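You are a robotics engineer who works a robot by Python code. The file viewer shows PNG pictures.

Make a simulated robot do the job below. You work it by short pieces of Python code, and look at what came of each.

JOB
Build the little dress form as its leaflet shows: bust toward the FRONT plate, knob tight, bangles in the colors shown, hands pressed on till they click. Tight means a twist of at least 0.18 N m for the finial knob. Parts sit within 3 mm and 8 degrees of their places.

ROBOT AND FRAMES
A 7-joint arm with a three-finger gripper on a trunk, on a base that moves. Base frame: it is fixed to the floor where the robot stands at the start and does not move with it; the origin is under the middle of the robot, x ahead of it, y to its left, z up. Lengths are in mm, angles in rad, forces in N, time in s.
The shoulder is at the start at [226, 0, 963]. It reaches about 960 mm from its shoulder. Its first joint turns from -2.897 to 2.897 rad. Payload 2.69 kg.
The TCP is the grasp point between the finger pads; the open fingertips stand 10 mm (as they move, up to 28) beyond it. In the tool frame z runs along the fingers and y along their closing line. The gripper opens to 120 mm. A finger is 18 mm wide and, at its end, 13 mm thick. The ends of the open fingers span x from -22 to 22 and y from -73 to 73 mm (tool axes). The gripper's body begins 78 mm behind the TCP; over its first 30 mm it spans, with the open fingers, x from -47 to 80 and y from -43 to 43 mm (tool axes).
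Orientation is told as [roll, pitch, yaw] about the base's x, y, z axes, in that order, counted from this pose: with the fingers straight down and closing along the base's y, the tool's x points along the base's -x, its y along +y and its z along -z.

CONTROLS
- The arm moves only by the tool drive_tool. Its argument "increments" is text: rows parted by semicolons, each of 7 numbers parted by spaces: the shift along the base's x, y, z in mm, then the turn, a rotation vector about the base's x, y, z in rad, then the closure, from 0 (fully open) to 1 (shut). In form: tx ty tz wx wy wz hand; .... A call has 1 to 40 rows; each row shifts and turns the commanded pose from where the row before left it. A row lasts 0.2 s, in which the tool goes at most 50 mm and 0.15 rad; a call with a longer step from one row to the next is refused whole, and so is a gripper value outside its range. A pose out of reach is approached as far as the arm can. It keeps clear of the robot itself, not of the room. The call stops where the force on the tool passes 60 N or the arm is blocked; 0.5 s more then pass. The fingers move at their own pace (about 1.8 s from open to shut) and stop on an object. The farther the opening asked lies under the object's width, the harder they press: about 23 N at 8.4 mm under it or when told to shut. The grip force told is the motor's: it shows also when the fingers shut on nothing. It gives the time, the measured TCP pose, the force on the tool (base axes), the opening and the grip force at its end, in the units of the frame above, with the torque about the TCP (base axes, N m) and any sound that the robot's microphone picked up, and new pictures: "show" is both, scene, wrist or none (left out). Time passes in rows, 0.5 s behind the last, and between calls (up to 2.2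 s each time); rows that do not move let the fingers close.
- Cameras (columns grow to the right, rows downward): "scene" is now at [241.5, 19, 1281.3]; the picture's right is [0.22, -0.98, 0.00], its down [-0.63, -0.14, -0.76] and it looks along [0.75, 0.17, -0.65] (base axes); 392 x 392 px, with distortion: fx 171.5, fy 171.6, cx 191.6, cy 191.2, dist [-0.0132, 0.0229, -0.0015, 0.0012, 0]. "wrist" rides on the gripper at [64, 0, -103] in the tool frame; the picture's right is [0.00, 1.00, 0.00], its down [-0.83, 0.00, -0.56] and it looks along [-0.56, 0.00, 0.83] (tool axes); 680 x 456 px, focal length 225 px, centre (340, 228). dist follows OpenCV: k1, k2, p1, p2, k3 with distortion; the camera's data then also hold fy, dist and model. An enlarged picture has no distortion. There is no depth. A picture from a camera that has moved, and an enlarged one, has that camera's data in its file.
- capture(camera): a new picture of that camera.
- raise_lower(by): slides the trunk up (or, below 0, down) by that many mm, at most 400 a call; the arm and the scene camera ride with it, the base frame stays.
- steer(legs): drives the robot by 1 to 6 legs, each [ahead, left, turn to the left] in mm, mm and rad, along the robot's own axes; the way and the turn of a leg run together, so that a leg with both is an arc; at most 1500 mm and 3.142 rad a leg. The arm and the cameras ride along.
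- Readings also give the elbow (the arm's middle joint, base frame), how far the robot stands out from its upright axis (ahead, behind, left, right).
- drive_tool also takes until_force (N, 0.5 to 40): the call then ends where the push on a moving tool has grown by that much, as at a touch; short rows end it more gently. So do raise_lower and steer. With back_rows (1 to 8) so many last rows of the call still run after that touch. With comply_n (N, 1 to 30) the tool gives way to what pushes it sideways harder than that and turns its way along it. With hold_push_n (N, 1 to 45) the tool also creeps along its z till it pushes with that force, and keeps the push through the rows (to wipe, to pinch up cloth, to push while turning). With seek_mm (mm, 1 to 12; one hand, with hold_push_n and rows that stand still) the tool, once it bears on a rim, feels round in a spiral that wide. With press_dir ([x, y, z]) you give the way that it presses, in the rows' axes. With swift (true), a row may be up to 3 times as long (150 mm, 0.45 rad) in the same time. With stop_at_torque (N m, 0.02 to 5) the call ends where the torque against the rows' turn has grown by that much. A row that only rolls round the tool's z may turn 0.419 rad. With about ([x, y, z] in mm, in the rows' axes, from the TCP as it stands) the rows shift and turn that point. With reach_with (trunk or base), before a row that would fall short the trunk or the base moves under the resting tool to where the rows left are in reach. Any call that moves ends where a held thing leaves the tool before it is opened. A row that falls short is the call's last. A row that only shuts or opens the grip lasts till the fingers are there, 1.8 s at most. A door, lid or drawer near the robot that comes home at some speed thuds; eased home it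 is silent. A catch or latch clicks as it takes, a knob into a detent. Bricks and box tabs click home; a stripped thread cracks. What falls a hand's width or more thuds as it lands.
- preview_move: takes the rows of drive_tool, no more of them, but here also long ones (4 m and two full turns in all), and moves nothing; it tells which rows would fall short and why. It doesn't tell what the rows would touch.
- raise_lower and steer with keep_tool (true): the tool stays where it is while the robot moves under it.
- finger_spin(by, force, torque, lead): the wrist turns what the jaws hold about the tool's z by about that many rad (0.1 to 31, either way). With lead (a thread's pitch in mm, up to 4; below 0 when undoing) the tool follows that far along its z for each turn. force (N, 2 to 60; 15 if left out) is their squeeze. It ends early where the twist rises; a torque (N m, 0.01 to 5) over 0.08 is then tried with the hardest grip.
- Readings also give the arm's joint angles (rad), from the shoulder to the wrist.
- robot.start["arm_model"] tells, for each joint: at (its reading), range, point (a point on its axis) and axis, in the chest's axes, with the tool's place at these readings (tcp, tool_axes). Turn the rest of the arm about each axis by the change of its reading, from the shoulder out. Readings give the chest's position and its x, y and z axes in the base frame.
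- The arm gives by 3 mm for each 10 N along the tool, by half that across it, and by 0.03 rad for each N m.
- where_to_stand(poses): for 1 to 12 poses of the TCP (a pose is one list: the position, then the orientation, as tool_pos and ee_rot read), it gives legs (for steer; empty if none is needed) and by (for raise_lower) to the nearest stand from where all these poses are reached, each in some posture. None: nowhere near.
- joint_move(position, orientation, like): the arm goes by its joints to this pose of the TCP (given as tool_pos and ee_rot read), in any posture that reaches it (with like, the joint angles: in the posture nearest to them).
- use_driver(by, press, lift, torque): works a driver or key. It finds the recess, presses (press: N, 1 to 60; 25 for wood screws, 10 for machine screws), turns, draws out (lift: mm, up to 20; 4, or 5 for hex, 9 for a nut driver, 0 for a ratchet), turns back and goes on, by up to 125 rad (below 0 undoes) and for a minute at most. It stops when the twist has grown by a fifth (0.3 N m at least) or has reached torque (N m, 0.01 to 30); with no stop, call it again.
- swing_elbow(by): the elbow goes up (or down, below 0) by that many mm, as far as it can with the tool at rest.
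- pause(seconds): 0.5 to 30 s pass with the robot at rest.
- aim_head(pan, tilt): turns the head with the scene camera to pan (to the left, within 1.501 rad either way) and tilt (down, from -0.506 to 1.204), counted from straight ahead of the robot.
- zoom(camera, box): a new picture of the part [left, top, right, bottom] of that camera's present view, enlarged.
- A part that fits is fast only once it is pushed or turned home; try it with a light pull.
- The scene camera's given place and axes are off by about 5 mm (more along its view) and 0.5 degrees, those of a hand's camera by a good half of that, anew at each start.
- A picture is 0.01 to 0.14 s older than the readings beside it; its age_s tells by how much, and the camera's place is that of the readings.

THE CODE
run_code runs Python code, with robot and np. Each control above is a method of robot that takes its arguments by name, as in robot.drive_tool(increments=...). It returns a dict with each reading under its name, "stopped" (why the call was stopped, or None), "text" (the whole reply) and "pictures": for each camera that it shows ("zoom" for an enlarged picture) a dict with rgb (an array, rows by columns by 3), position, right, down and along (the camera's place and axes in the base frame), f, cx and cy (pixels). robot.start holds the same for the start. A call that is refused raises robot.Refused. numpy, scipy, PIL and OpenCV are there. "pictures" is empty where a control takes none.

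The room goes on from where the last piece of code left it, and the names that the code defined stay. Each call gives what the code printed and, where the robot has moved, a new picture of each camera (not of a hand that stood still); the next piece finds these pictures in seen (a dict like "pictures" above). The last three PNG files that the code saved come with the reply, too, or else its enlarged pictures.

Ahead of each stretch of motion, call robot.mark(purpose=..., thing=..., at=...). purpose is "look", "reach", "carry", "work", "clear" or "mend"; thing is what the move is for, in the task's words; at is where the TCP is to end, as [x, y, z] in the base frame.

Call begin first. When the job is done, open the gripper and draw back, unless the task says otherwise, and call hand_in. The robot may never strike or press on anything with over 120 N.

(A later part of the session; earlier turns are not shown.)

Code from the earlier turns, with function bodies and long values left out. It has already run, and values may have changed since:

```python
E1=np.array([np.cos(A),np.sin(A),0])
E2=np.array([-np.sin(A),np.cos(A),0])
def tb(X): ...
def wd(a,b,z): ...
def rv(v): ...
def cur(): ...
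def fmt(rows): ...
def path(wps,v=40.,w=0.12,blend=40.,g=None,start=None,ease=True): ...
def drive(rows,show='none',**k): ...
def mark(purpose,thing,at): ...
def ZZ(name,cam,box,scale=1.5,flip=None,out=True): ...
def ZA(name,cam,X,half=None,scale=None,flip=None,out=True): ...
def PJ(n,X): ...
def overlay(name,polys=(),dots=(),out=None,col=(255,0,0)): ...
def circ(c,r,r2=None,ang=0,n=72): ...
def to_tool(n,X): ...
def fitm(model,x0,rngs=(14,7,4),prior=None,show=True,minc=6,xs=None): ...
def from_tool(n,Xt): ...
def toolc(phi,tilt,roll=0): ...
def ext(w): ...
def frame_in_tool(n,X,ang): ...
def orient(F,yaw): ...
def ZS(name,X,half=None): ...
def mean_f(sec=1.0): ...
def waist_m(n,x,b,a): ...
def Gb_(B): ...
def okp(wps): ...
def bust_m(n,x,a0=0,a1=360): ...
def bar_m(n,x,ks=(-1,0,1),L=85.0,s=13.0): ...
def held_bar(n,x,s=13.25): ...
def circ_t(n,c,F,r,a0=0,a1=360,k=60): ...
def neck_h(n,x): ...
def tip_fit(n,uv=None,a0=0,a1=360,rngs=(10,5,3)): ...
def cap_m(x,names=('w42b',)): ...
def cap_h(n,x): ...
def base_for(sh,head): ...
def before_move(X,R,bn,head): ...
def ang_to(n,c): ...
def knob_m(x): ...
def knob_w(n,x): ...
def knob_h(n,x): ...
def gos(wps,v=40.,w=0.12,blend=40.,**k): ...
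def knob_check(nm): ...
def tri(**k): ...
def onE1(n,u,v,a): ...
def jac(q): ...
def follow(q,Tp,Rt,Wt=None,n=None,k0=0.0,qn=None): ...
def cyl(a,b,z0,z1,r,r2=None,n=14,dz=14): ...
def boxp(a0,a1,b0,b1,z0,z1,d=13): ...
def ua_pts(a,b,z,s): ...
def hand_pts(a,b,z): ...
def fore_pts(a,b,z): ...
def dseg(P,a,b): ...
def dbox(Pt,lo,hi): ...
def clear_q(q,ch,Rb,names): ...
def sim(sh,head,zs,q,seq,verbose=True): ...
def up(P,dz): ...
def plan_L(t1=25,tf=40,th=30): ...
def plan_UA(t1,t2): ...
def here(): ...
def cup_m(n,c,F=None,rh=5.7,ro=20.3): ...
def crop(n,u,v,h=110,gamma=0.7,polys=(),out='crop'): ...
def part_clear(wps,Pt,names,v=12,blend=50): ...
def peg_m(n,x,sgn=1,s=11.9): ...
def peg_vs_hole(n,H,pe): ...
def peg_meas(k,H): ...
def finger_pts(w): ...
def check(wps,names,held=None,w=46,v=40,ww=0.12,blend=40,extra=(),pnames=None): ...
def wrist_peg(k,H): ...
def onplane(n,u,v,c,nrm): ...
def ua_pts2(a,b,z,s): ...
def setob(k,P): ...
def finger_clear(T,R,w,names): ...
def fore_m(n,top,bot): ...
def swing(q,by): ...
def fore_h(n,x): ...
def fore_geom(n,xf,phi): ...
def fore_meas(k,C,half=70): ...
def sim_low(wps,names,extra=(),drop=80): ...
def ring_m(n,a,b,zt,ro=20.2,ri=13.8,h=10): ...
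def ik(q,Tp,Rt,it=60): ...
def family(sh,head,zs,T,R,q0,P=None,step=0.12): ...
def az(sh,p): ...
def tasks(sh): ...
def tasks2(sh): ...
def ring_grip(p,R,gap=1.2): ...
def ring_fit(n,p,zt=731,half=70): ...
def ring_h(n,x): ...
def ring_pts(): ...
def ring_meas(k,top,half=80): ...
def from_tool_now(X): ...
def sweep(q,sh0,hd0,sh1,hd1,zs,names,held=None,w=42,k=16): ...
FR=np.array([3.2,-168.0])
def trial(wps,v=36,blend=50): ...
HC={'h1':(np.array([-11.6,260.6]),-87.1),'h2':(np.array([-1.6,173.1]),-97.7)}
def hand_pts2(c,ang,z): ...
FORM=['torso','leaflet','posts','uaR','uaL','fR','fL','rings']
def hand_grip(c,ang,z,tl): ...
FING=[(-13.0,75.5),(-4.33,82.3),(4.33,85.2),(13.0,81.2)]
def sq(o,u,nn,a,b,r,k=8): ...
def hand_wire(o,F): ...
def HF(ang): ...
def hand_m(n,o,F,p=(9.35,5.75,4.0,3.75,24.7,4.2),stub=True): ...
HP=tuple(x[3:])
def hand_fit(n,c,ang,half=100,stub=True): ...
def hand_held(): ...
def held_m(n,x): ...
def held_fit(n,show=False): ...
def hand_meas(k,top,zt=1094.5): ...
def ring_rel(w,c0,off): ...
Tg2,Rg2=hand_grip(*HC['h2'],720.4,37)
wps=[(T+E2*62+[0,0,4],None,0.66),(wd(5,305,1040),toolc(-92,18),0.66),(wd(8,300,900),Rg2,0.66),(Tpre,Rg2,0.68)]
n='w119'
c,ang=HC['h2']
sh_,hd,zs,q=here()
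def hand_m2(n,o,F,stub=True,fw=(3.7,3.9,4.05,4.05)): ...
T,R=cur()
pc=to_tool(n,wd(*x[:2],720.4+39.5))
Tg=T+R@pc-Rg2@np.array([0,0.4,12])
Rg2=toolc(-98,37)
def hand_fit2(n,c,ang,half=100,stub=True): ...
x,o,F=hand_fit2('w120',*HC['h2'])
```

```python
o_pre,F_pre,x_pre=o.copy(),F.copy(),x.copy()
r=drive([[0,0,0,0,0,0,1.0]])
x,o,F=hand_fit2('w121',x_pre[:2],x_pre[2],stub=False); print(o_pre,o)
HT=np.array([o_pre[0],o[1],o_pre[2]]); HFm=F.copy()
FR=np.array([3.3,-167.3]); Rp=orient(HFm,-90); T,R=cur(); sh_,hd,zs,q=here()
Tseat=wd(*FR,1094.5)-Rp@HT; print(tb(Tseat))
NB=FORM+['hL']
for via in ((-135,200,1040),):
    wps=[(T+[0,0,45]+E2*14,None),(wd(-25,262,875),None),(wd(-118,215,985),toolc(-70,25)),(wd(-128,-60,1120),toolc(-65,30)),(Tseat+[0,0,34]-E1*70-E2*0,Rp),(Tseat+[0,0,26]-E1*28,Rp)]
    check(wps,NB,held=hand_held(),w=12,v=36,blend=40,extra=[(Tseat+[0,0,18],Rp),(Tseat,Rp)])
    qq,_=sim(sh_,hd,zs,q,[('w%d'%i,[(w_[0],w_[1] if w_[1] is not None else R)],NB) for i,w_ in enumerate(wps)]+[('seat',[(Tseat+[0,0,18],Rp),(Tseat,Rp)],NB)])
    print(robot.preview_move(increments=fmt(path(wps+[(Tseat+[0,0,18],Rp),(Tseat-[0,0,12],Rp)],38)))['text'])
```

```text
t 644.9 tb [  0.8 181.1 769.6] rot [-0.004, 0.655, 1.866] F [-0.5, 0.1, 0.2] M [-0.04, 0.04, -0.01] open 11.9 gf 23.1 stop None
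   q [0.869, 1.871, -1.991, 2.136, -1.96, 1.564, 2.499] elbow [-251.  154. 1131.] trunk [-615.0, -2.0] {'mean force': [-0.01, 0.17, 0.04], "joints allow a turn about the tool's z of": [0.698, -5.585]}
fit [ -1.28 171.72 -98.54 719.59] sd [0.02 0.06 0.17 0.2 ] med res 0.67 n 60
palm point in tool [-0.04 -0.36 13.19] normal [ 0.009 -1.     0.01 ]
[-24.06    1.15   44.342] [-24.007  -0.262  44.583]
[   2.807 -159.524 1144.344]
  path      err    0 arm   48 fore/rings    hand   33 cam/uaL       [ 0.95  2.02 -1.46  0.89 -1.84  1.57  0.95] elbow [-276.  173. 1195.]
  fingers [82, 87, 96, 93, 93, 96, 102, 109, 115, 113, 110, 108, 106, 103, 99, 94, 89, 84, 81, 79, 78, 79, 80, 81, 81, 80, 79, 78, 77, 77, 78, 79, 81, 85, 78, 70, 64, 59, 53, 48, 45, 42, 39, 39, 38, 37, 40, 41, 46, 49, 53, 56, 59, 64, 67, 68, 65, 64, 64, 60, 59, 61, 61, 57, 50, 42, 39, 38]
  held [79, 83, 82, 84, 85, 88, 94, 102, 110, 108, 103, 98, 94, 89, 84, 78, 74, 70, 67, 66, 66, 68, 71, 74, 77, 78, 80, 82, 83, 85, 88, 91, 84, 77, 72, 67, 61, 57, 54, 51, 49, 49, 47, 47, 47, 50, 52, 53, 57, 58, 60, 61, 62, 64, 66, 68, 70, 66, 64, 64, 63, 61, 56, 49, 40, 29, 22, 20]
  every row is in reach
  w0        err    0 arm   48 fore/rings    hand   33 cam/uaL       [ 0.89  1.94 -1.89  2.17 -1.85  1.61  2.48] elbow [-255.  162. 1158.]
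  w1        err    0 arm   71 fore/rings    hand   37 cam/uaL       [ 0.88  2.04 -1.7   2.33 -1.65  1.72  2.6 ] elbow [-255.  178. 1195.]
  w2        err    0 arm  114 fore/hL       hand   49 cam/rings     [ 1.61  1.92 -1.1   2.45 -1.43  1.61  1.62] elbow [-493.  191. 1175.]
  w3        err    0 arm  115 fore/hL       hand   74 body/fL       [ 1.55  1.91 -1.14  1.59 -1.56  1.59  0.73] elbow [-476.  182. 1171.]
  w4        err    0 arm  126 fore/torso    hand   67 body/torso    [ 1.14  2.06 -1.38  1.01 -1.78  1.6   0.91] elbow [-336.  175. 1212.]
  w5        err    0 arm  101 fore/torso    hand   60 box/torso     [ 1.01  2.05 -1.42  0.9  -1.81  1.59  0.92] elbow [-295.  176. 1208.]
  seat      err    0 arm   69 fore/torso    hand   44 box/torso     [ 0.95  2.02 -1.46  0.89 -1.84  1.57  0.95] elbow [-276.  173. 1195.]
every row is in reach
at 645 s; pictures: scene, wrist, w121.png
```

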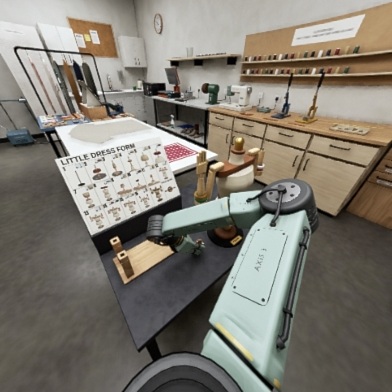

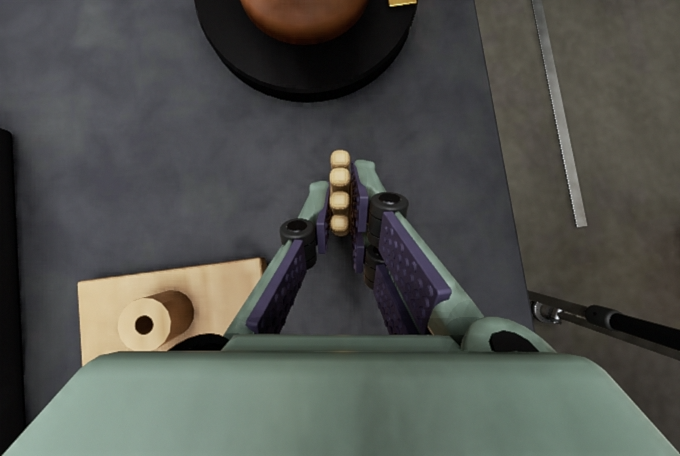

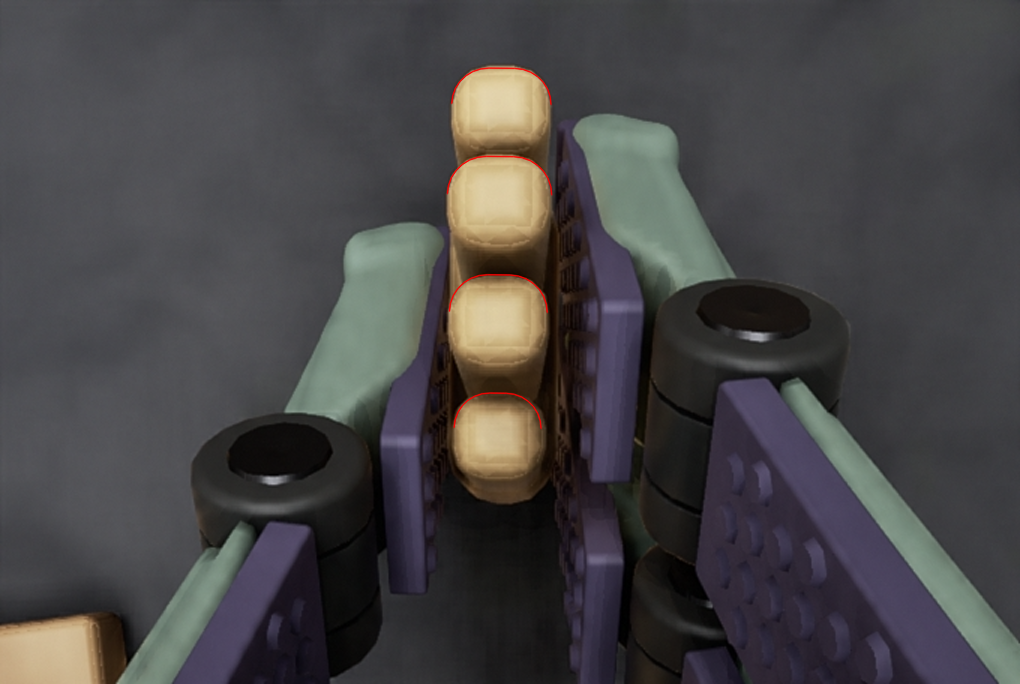

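```python
wps=[(T+[0,0,45]+E2*18,None),(wd(-25,266,872),None),(wd(-122,215,985),toolc(-70,25)),(wd(-132,-60,1120),toolc(-65,30)),(Tseat+[0,0,30]-E1*80+E2*4,Rp),(Tseat+[0,0,25]-E1*42,Rp)]
check(wps,NB,held=hand_held(),w=12,v=36,blend=40)
mark('carry','second hand',Tseat)
r=gos(wps,v=36,blend=40)
def held_m2(n,x):
    F=rv([x[3],x[4],x[5]])@HFm; o=HT+x[:3]+(HFm-F)@[0,0,39.5]
    ow=from_tool(n,o); Fw=np.stack([from_tool(n,o+F[:,i])-ow for i in range(3)],1)
    return hand_m2(n,ow,Fw,False)
def held_fit2(n,show=False): return fitm(lambda x:held_m2(n,x),np.zeros(6),rngs=(16,8,3),minc=3,xs=[1,1,1,.02,.02,.02],prior=lambda x:list(x[3:]/0.002),show=show)
xh0=held_fit2('w121')
n='w122'; ZA(n,'wrist',wd(FR[0]-25,FR[1],1135),110,flip=False,out=False)
xh=held_fit2(n); print('moved in hand',(xh-xh0).round(3))
xt=fitm(lambda x:[(n,circ(wd(*x),8.45))],[*FR,1094.5],rngs=(25,12,5,3),minc=3,prior=lambda x:[(x[2]-1094.5)/0.7])
hb=tb(from_tool(n,HT)); print('hand bottom',hb.round(1),'to pin',(xt-hb).round(2))
ZS('s122',wd(FR[0]-20,FR[1],1115),20); overlay('s122',[circ(wd(*xt),8.45),circ(wd(*hb),9.5)])
```

```text
path      err    0 arm   47 fore/rings    hand   36 cam/uaL       [ 1.06  2.05 -1.4   0.95 -1.8   1.59  0.92] elbow [-311.  174. 1207.]
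  fingers [82, 88, 97, 96, 96, 100, 105, 113, 118, 116, 114, 112, 110, 106, 102, 97, 91, 87, 84, 82, 81, 83, 84, 84, 84, 83, 82, 82, 81, 81, 82, 83, 86, 85, 78, 71, 65, 60, 55, 50, 48, 44, 42, 43, 41, 42, 44, 47, 52, 55, 59, 61, 65, 69, 72, 72, 69, 69, 68, 66, 65, 65, 63, 57, 48, 43, 42]
  held [79, 84, 84, 86, 88, 92, 98, 106, 114, 110, 106, 101, 97, 92, 87, 81, 76, 73, 70, 69, 70, 72, 75, 79, 81, 82, 84, 86, 88, 90, 93, 92, 85, 79, 74, 68, 63, 59, 57, 54, 53, 52, 51, 51, 52, 55, 56, 58, 61, 63, 65, 65, 66, 69, 71, 73, 74, 71, 69, 70, 69, 66, 59, 49, 39, 33, 31]
  every row is in reach
t 650.2 tb [ -41.4 -161.  1169.4] rot [-0.002, 0.646, 2.017] F [-0.2, -0.1, 0.5] M [-0.01, 0.0, 0.02] open 11.9 gf 22.6 stop None
   q [1.056, 2.028, -1.367, 0.955, -1.836, 1.614, 0.916] elbow [-311.  171. 1203.] trunk [-615.0, -2.0] {"joints allow a turn about the tool's z of": [2.094, -3.84]}
fit [ 0.06 -0.01  0.28  0.    0.   -0.  ] sd [0.1  0.08 0.2  0.   0.   0.  ] med res 0.6 n 62
fit [0.04 0.11 0.35 0.   0.   0.  ] sd [0.1  0.08 0.21 0.   0.   0.  ] med res 0.55 n 65
moved in hand [-0.022  0.116  0.068 -0.    -0.     0.   ]
fit [   2.94 -168.42 1095.  ] sd [0.25 0.14 0.93] med res 0.29 n 48
hand bottom [ -41.5 -168.4 1119.6] to pin [ 44.42  -0.03 -24.61]
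at 650 s; pictures: scene, wrist, w122.png, s122.png
```

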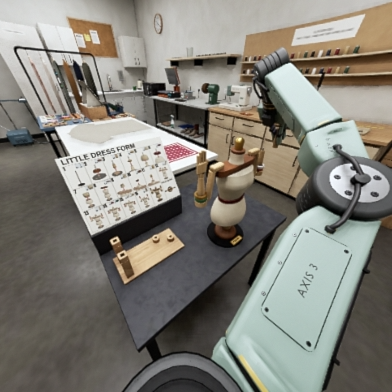

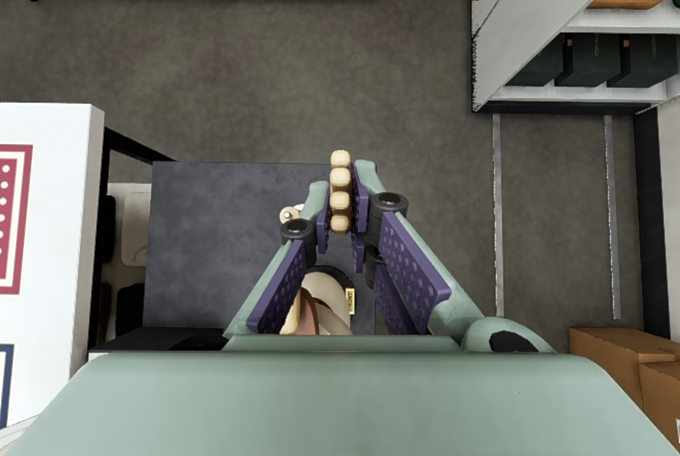

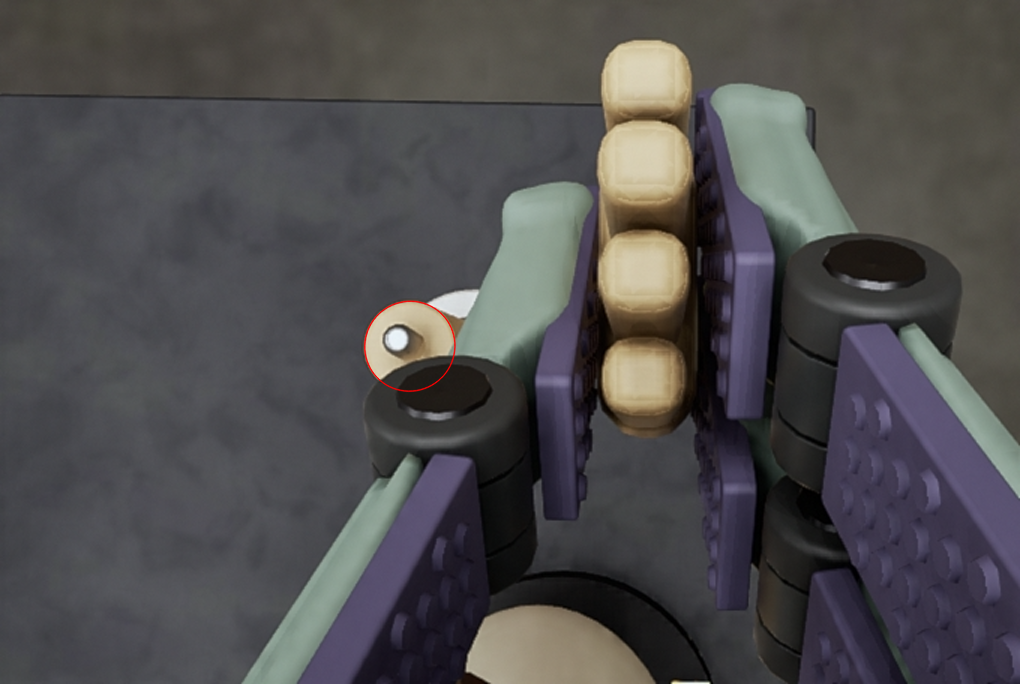

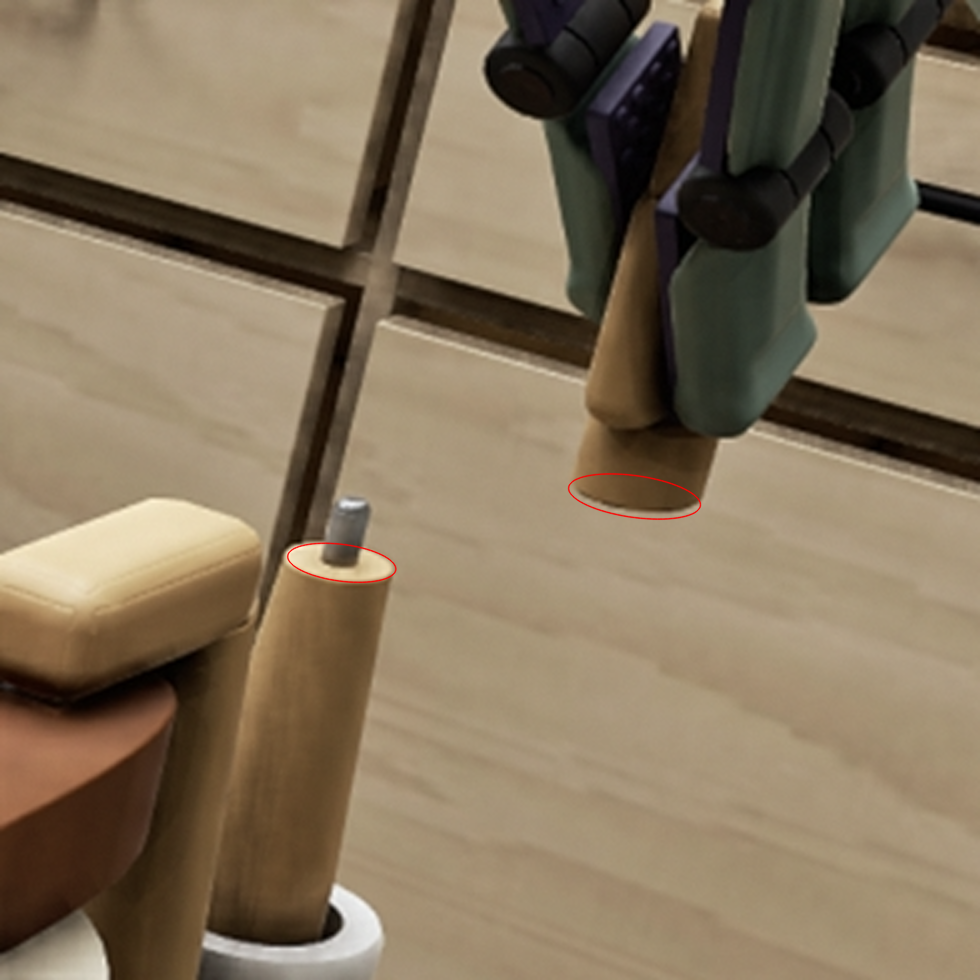

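```python
HT=HT+[0,0.75,-0.5]
T,R=cur(); d=44.6*E1+0.0*E2
r=gos([(T+d*0.85+[0,0,-3],None),(T+d+[0,0,-11],None)],v=14,blend=8)
dd,lat,w=hand_meas(123,xt)
hb=tb(from_tool(w,HT)); print(hb, 'pin-hand by readings',(xt[:2]-hb[:2]).round(2))
overlay(w,[circ(wd(hb[0],hb[1],1029.3),20.55),circ(wd(hb[0],hb[1],1029.3),14.3)])
```

```text
t 651.7 tb [   3.3 -160.7 1157. ] rot [-0.002, 0.646, 2.017] F [0.0, 0.2, 0.5] M [0.0, 0.02, 0.0] open 11.9 gf 22.7 stop None
   q [0.911, 2.014, -1.421, 0.82, -1.869, 1.595, 0.911] elbow [-265.  177. 1200.] trunk [-615.0, -2.0] {"joints allow a turn about the tool's z of": [2.094, -3.84]}
fit [   6.77 -173.75] sd [0.08 0.12] med res 0.82 n 36
fit [   3.33 -167.79] sd [0.09 0.09] med res 0.51 n 38
hand bottom z 1107.5 pin-hand [-3.44  5.96] lateral 0.27 lat dir [-0.88 -0.47]
[   3.71  -167.788 1108.991] pin-hand by readings [-0.77 -0.63]
at 652 s; pictures: scene, wrist, s123.png, w123.png
```

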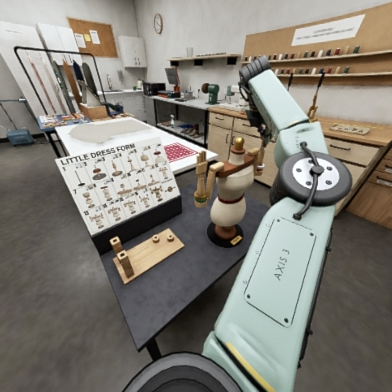

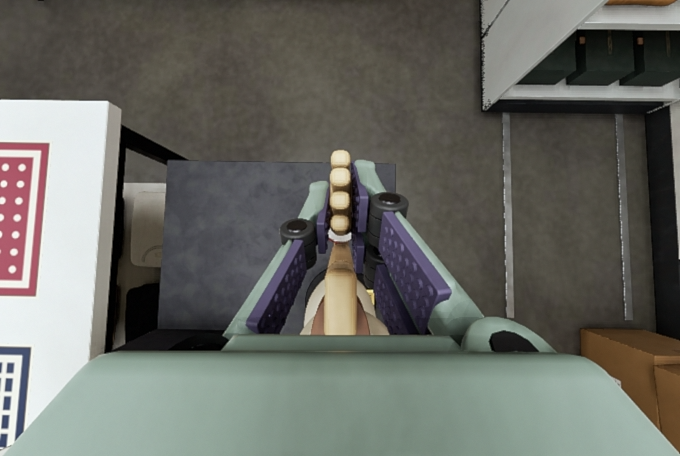

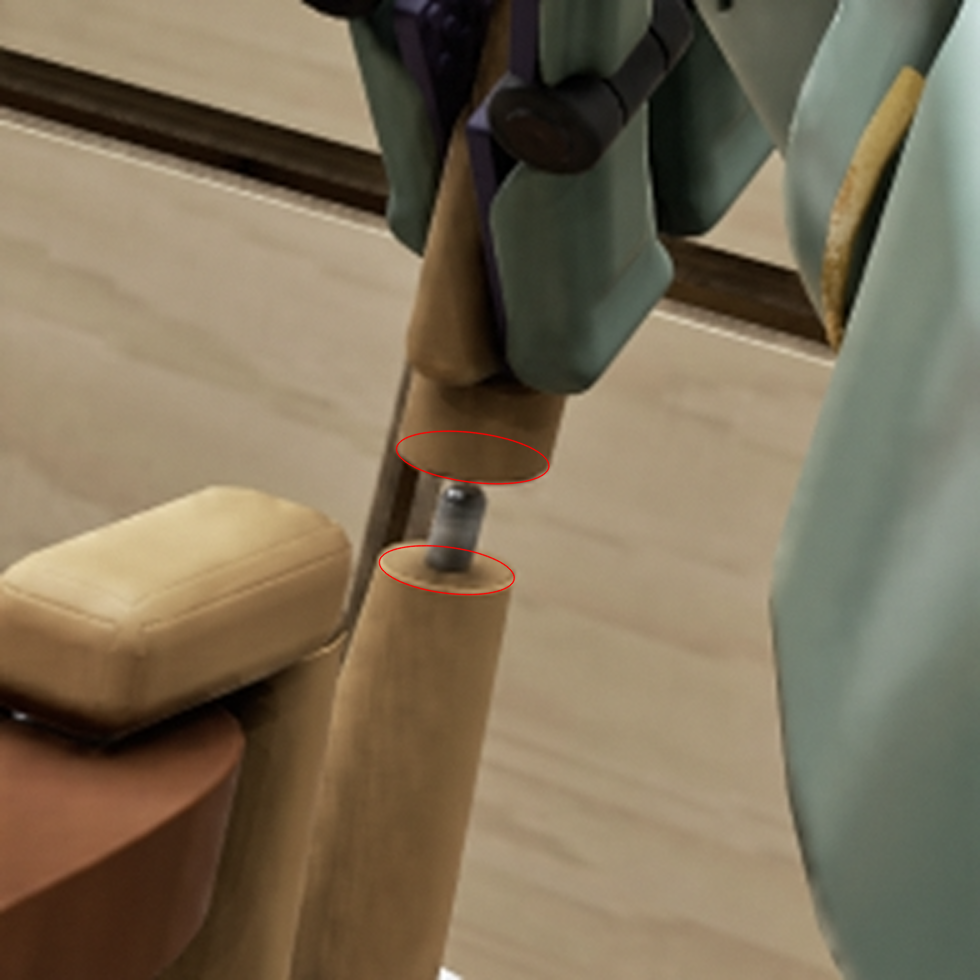

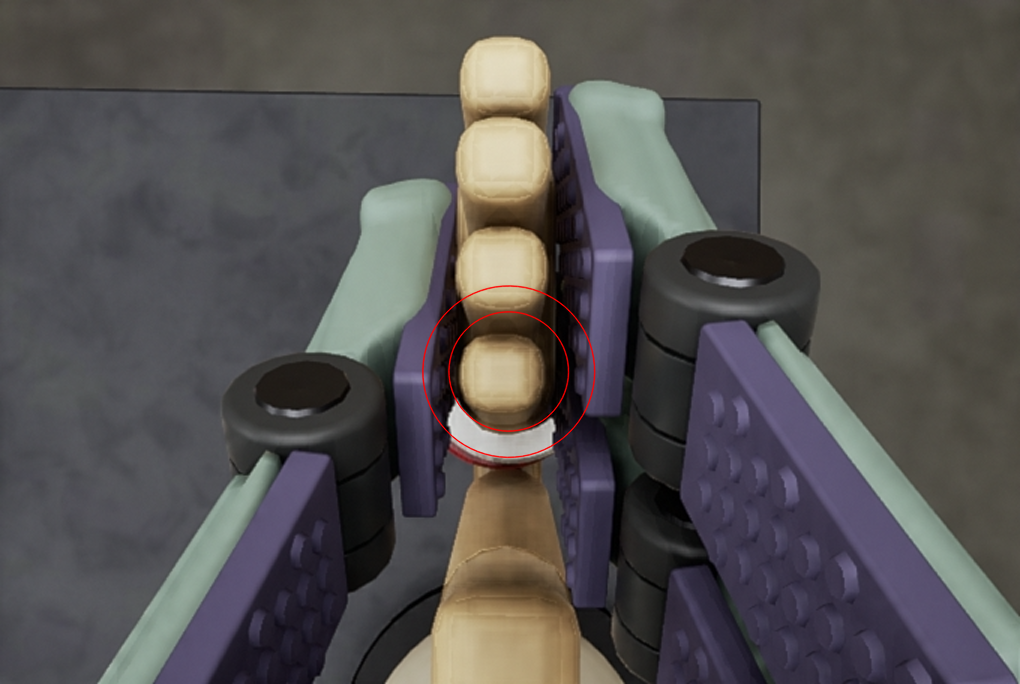

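```python
mark('work','second hand',Tseat)
rows=[list(-0.15*E2+[0,0,-1.5])+[0,0,0,1.0]]*2+[[0,0,-1.5,0,0,0,1.0]]*11
r=drive(rows,until_force=3)
ZS('s124',wd(xt[0],xt[1],1094.5+12),16); u,v=PJ('s124',wd(*xt[:2],1094))[0]; crop('s124',u,v,120,0.7,out='c124')
```

```text
t 654.7 tb [   2.7 -159.3 1145.8] rot [-0.002, 0.646, 2.019] F [-0.3, 0.8, -1.7] M [-0.02, 0.02, 0.01] open 11.9 gf 22.7 stop stopped in row 13: the force on the tool changed by as much as was asked; the commanded pose now lies on the row's line, as far along as the tool got
   q [0.937, 1.997, -1.422, 0.873, -1.871, 1.588, 0.941] elbow [-272.  172. 1192.] trunk [-615.0, -2.0] {"joints allow a turn about the tool's z of": [2.094, -3.84], 'heard': 'snap', 'stopped in row 13': "the force on the tool changed by as much as was asked; the commanded pose now lies on the row's line, as far along as the tool got"}
at 655 s; pictures: scene, wrist, s124.png, c124.png
```

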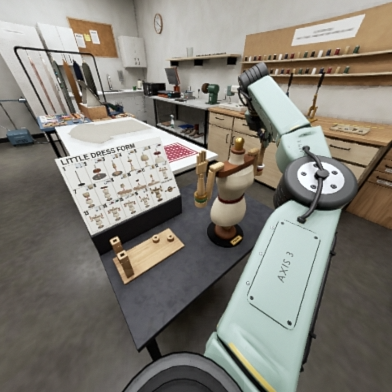

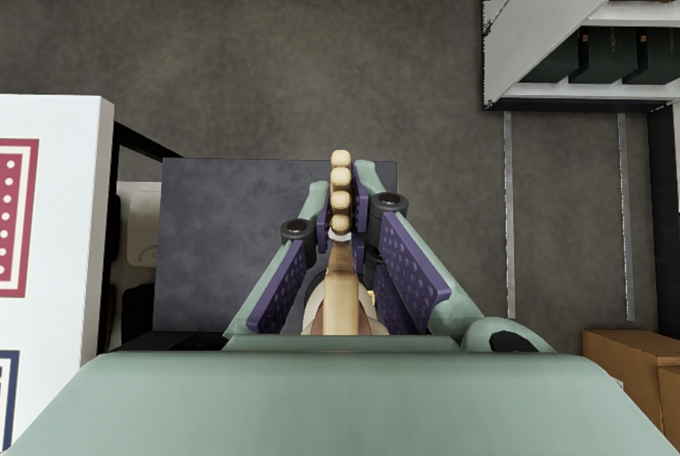

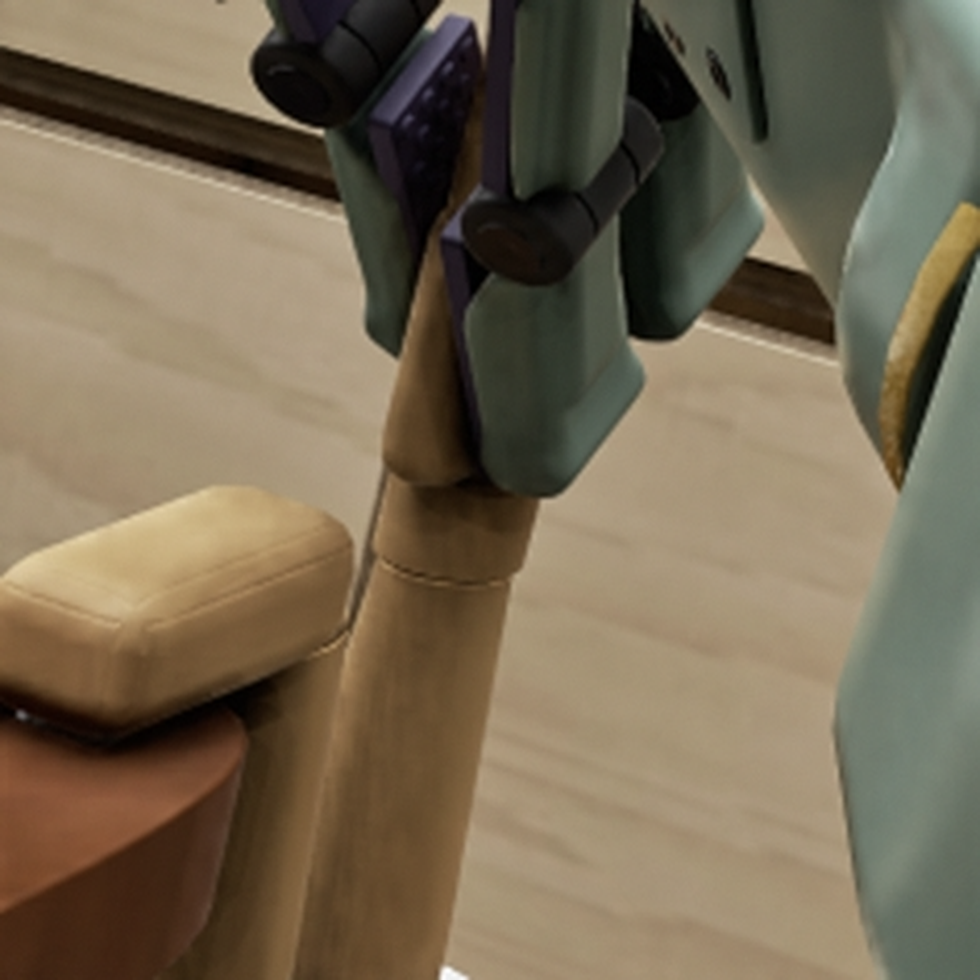

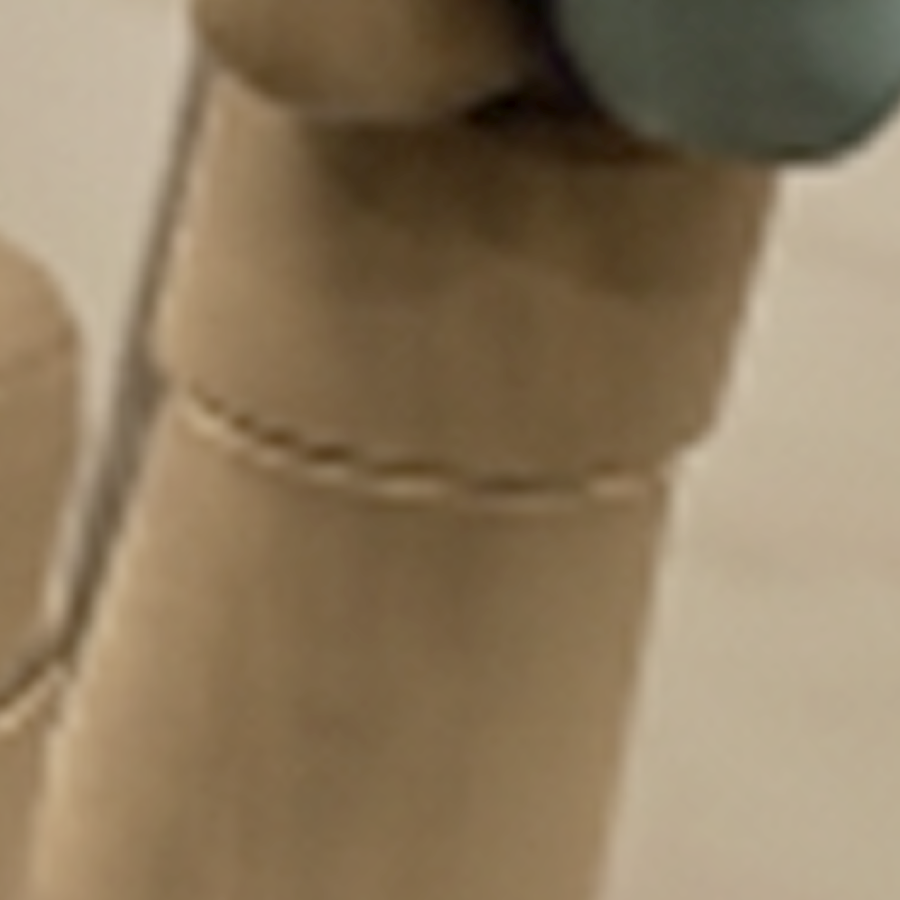

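```python
mark('work','second hand',cur()[0]+[0,0,2.5])
r=drive([[0,0,1.25,0,0,0,1.0]]*2,until_force=2.5)
ZS('s125',wd(xt[0],xt[1],1094.5+12),16); crop('s125',u,v,120,0.7,out='c125')
```

```text
t 655.5 tb [   3.3 -160.7 1146.6] rot [-0.002, 0.646, 2.017] F [0.1, -0.3, -0.1] M [0.0, -0.01, 0.02] open 11.9 gf 23.6 stop None
   q [0.932, 2.002, -1.422, 0.86, -1.869, 1.588, 0.935] elbow [-272.  173. 1193.] trunk [-615.0, -2.0] {"joints allow a turn about the tool's z of": [2.094, -3.84]}
at 656 s; pictures: scene, wrist, s125.png, c125.png
```

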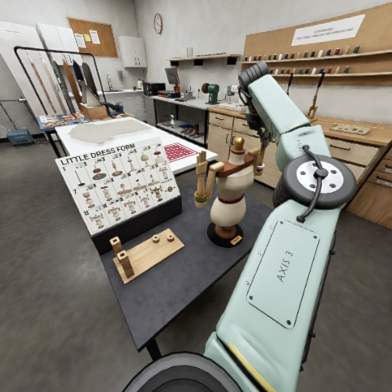

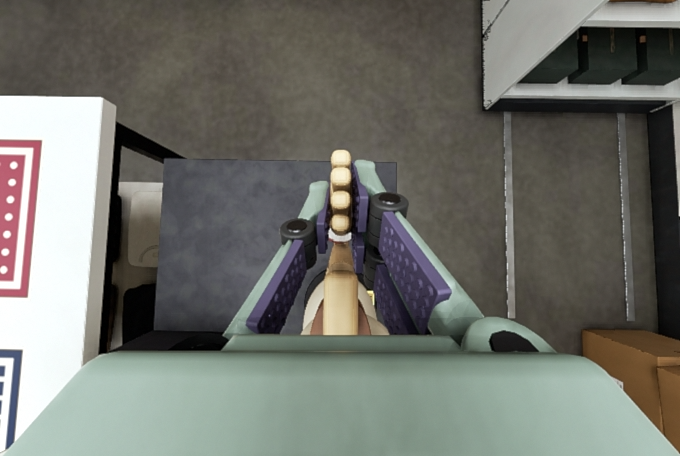

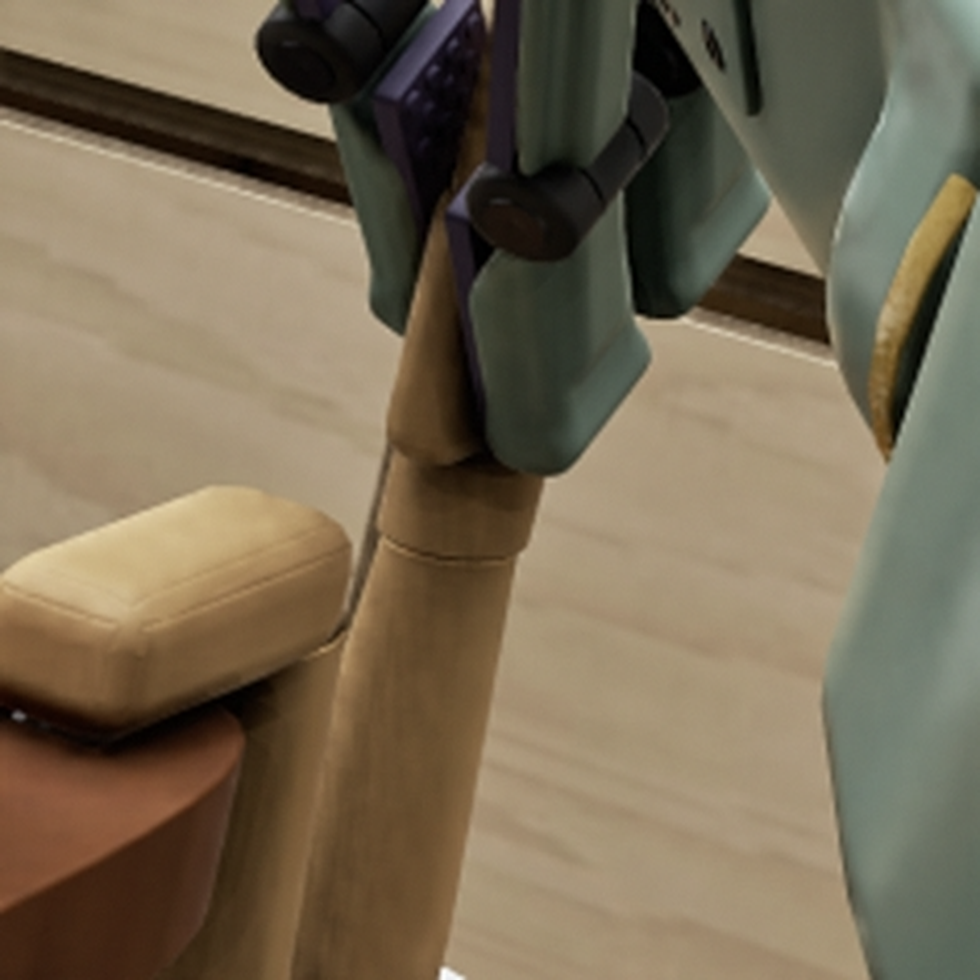

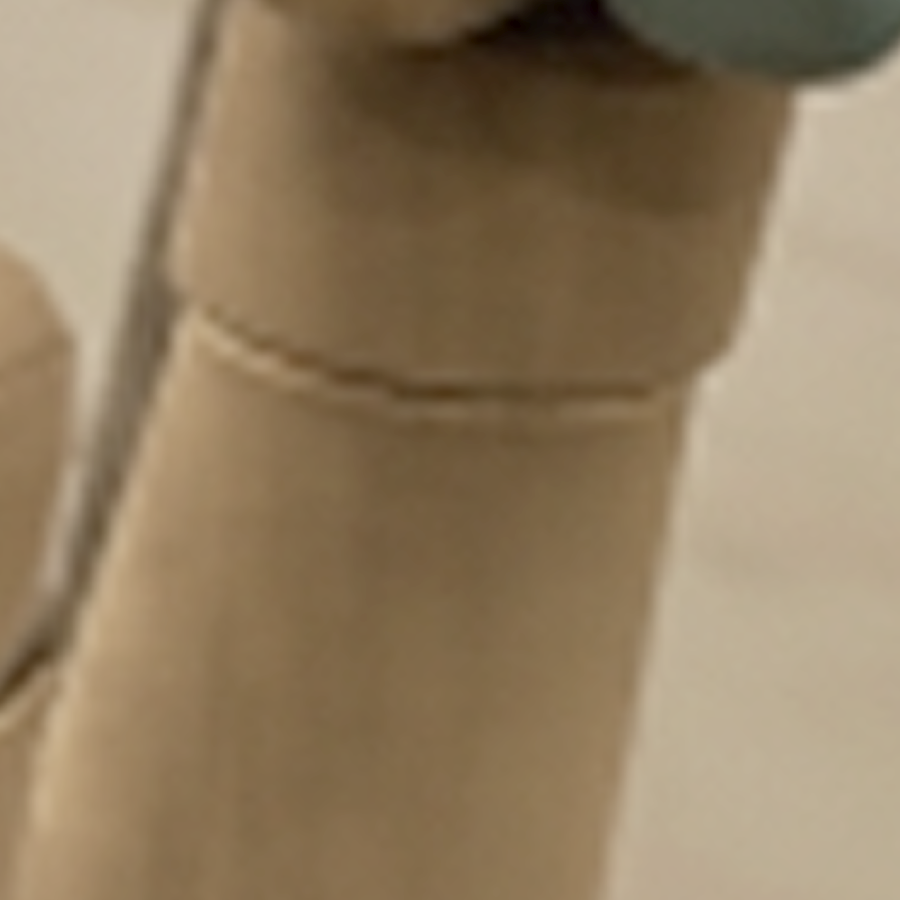

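```python
mark('work','second hand',Tseat)
r=drive([[0,0,-1.5,0,0,0,1.0]]*6,until_force=4)
T,R=cur(); setob('hR',hand_pts2(FR,-90,1095)); NC=FORM+['hL','hR']
mark('clear','second hand',T-R[:,2]*85)
r=drive([[0,0,0,0,0,0,0.62]]); assert r['opening']>40
ZS('s126',wd(xt[0],xt[1],1094.5+12),16)
w='w126'; ZA(w,'wrist',wd(*FR,1150),100,flip=False,out=False)
xr=fitm(lambda x:hand_m2(w,wd(x[0],x[1],x[3]),HF(x[2]),True),[*xt[:2],-90,1095],rngs=(25,12,5,3),minc=3,prior=lambda x:[(x[3]-1095)/0.7])
T,R=cur(); sh_,hd,zs,q=here()
wps=[(T-R[:,2]*88,None,0.55),(wd(-70,-108,1216),None,0.4),(wd(-190,-120,1190),toolc(-75,36),0.0)]
check(wps,NC,w=46,v=34,blend=30)
print(part_clear(wps,finger_pts(80),NC,blend=30).round(0).astype(int).tolist())
```

```text
t 657.3 tb [   2.3 -159.5 1144.6] rot [-0.002, 0.646, 2.017] F [-0.7, 0.2, -0.4] M [0.04, 0.02, 0.01] open 11.9 gf 22.6 stop stopped in row 6: the force on the tool changed by as much as was asked; the commanded pose now lies on the row's line, as far along as the tool got
   q [0.939, 1.997, -1.422, 0.874, -1.869, 1.587, 0.942] elbow [-269.  173. 1189.] trunk [-615.0, -2.0] {"joints allow a turn about the tool's z of": [2.094, -3.84], 'stopped in row 6': "the force on the tool changed by as much as was asked; the commanded pose now lies on the row's line, as far along as the tool got"}
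t 658.2 tb [   3.6 -161.8 1143.7] rot [-0.002, 0.646, 2.017] F [0.1, -0.5, -0.6] M [0.0, 0.02, 0.03] open 45.3 gf 0.1 stop None
   q [0.932, 1.997, -1.424, 0.864, -1.869, 1.585, 0.937] elbow [-270.  173. 1191.] trunk [-615.0, -2.0] {'mean force': [0.0, 0.16, -0.03], "joints allow a turn about the tool's z of": [2.094, -3.84]}
fit [   3.99 -170.79  -89.37 1091.96] sd [0.03 0.06 0.18 0.21] med res 0.78 n 75
  path      err    0 arm   86 fore/torso    hand   45 box/torso     [ 1.57  1.96 -1.08  1.38 -1.66  1.62  0.67] elbow [-477.  191. 1190.]
  fingers [17, 16, 17, 17, 19, 20, 24, 29, 32, 35, 36, 37, 40, 45, 52, 60, 68, 78, 87, 97, 108, 118, 129, 140, 147, 149]
  every row is in reach
[33, 33, 33, 34, 35, 37, 40, 42, 42, 41, 40, 40, 40, 41, 44, 50, 57, 65, 74, 84, 94, 104, 115, 126, 132, 135]
at 658 s; pictures: scene, wrist, s126.png, w126.png
```

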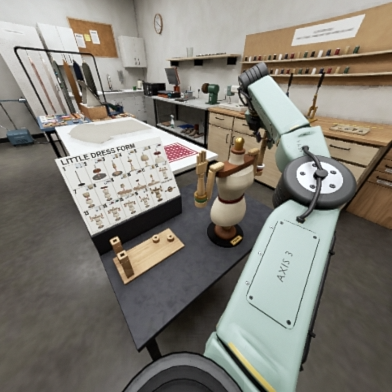

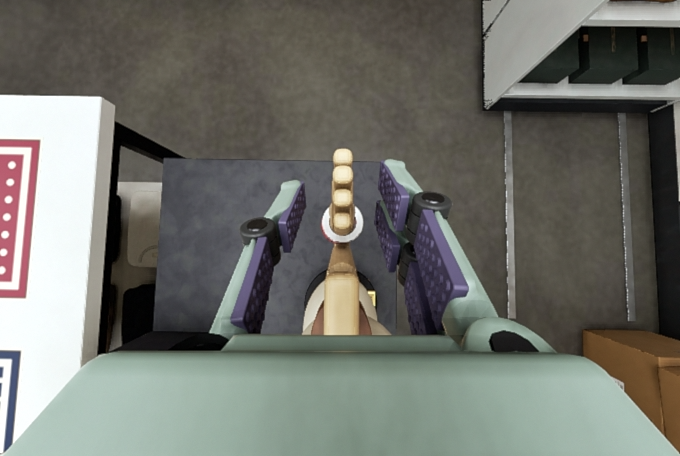

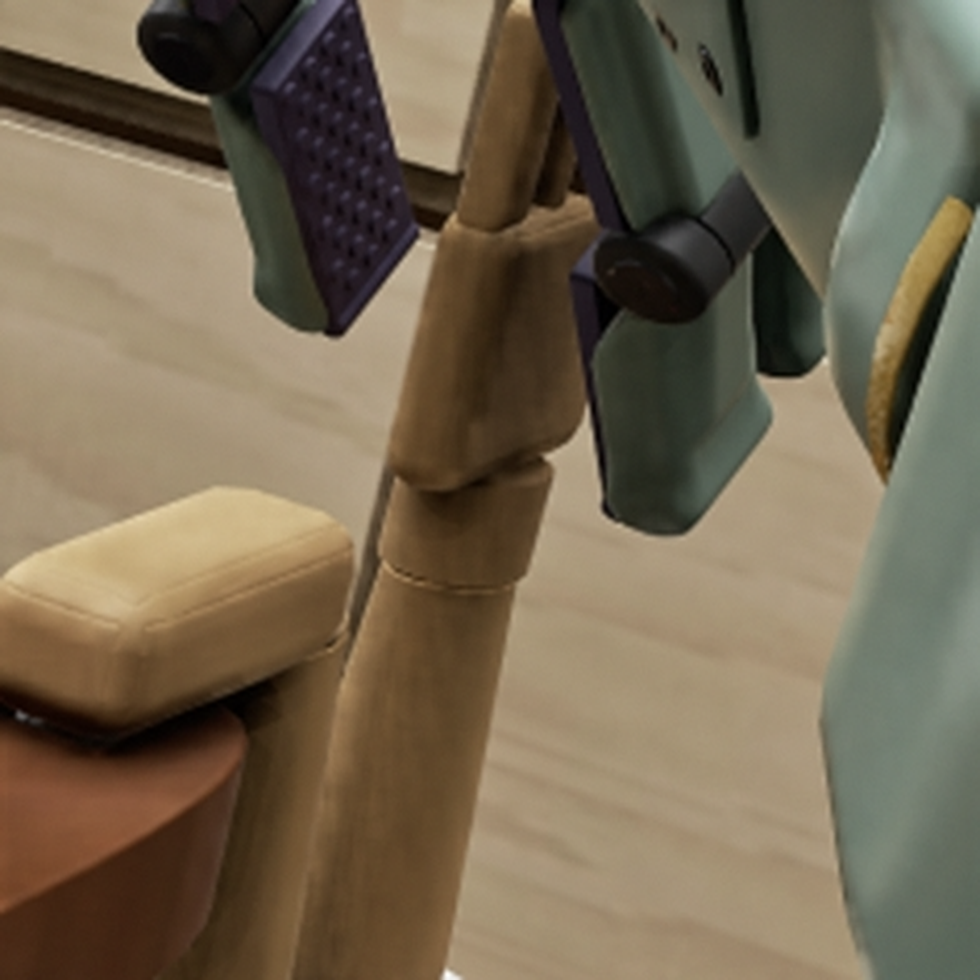

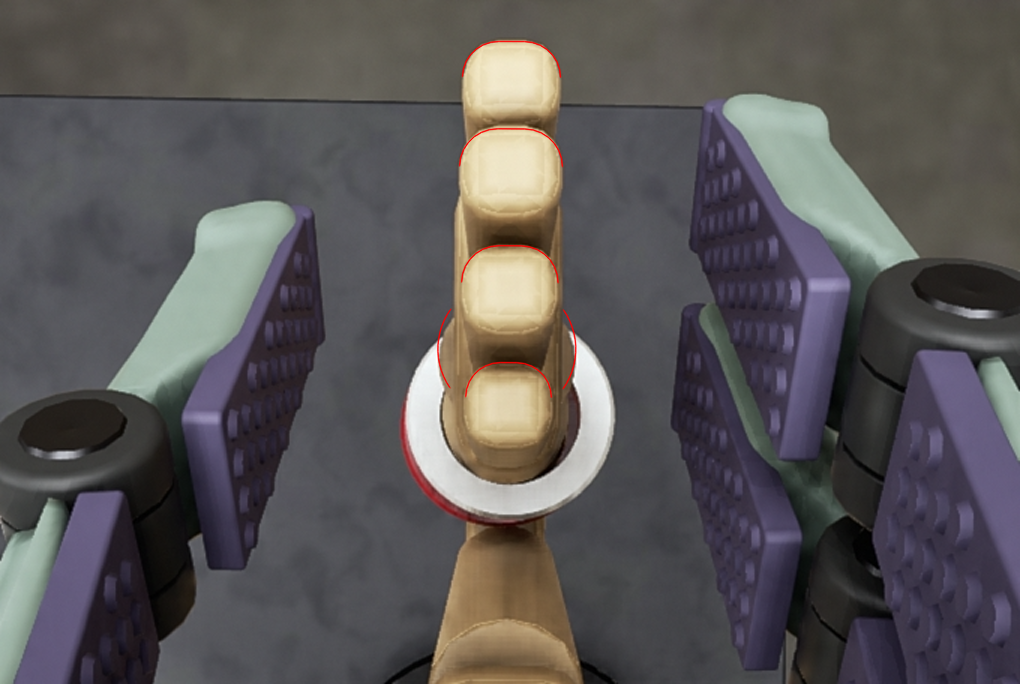

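```python
mark('clear','second hand',wps[-1][0])
r=gos(wps,v=34,blend=30)
ZS('s127',wd(2,0,965),62)
ZS('s127b',wd(2,20,1100),45)
ZZ('w127','wrist',[0,90,340,318],1.5,False,True)
```

```text
t 660.9 tb [-190.4 -119.4 1192.5] rot [-0.007, 0.634, 2.273] F [0.2, 0.1, 0.4] M [0.05, -0.01, -0.03] open 119.9 gf 0.1 stop None
   q [1.531, 1.901, -1.002, 1.388, -1.744, 1.686, 0.661] elbow [-475.  182. 1174.] trunk [-615.0, -2.0] {"joints allow a turn about the tool's z of": [2.443, -2.443]}
at 661 s; pictures: scene, wrist, s127.png, s127b.png, w127.png
```

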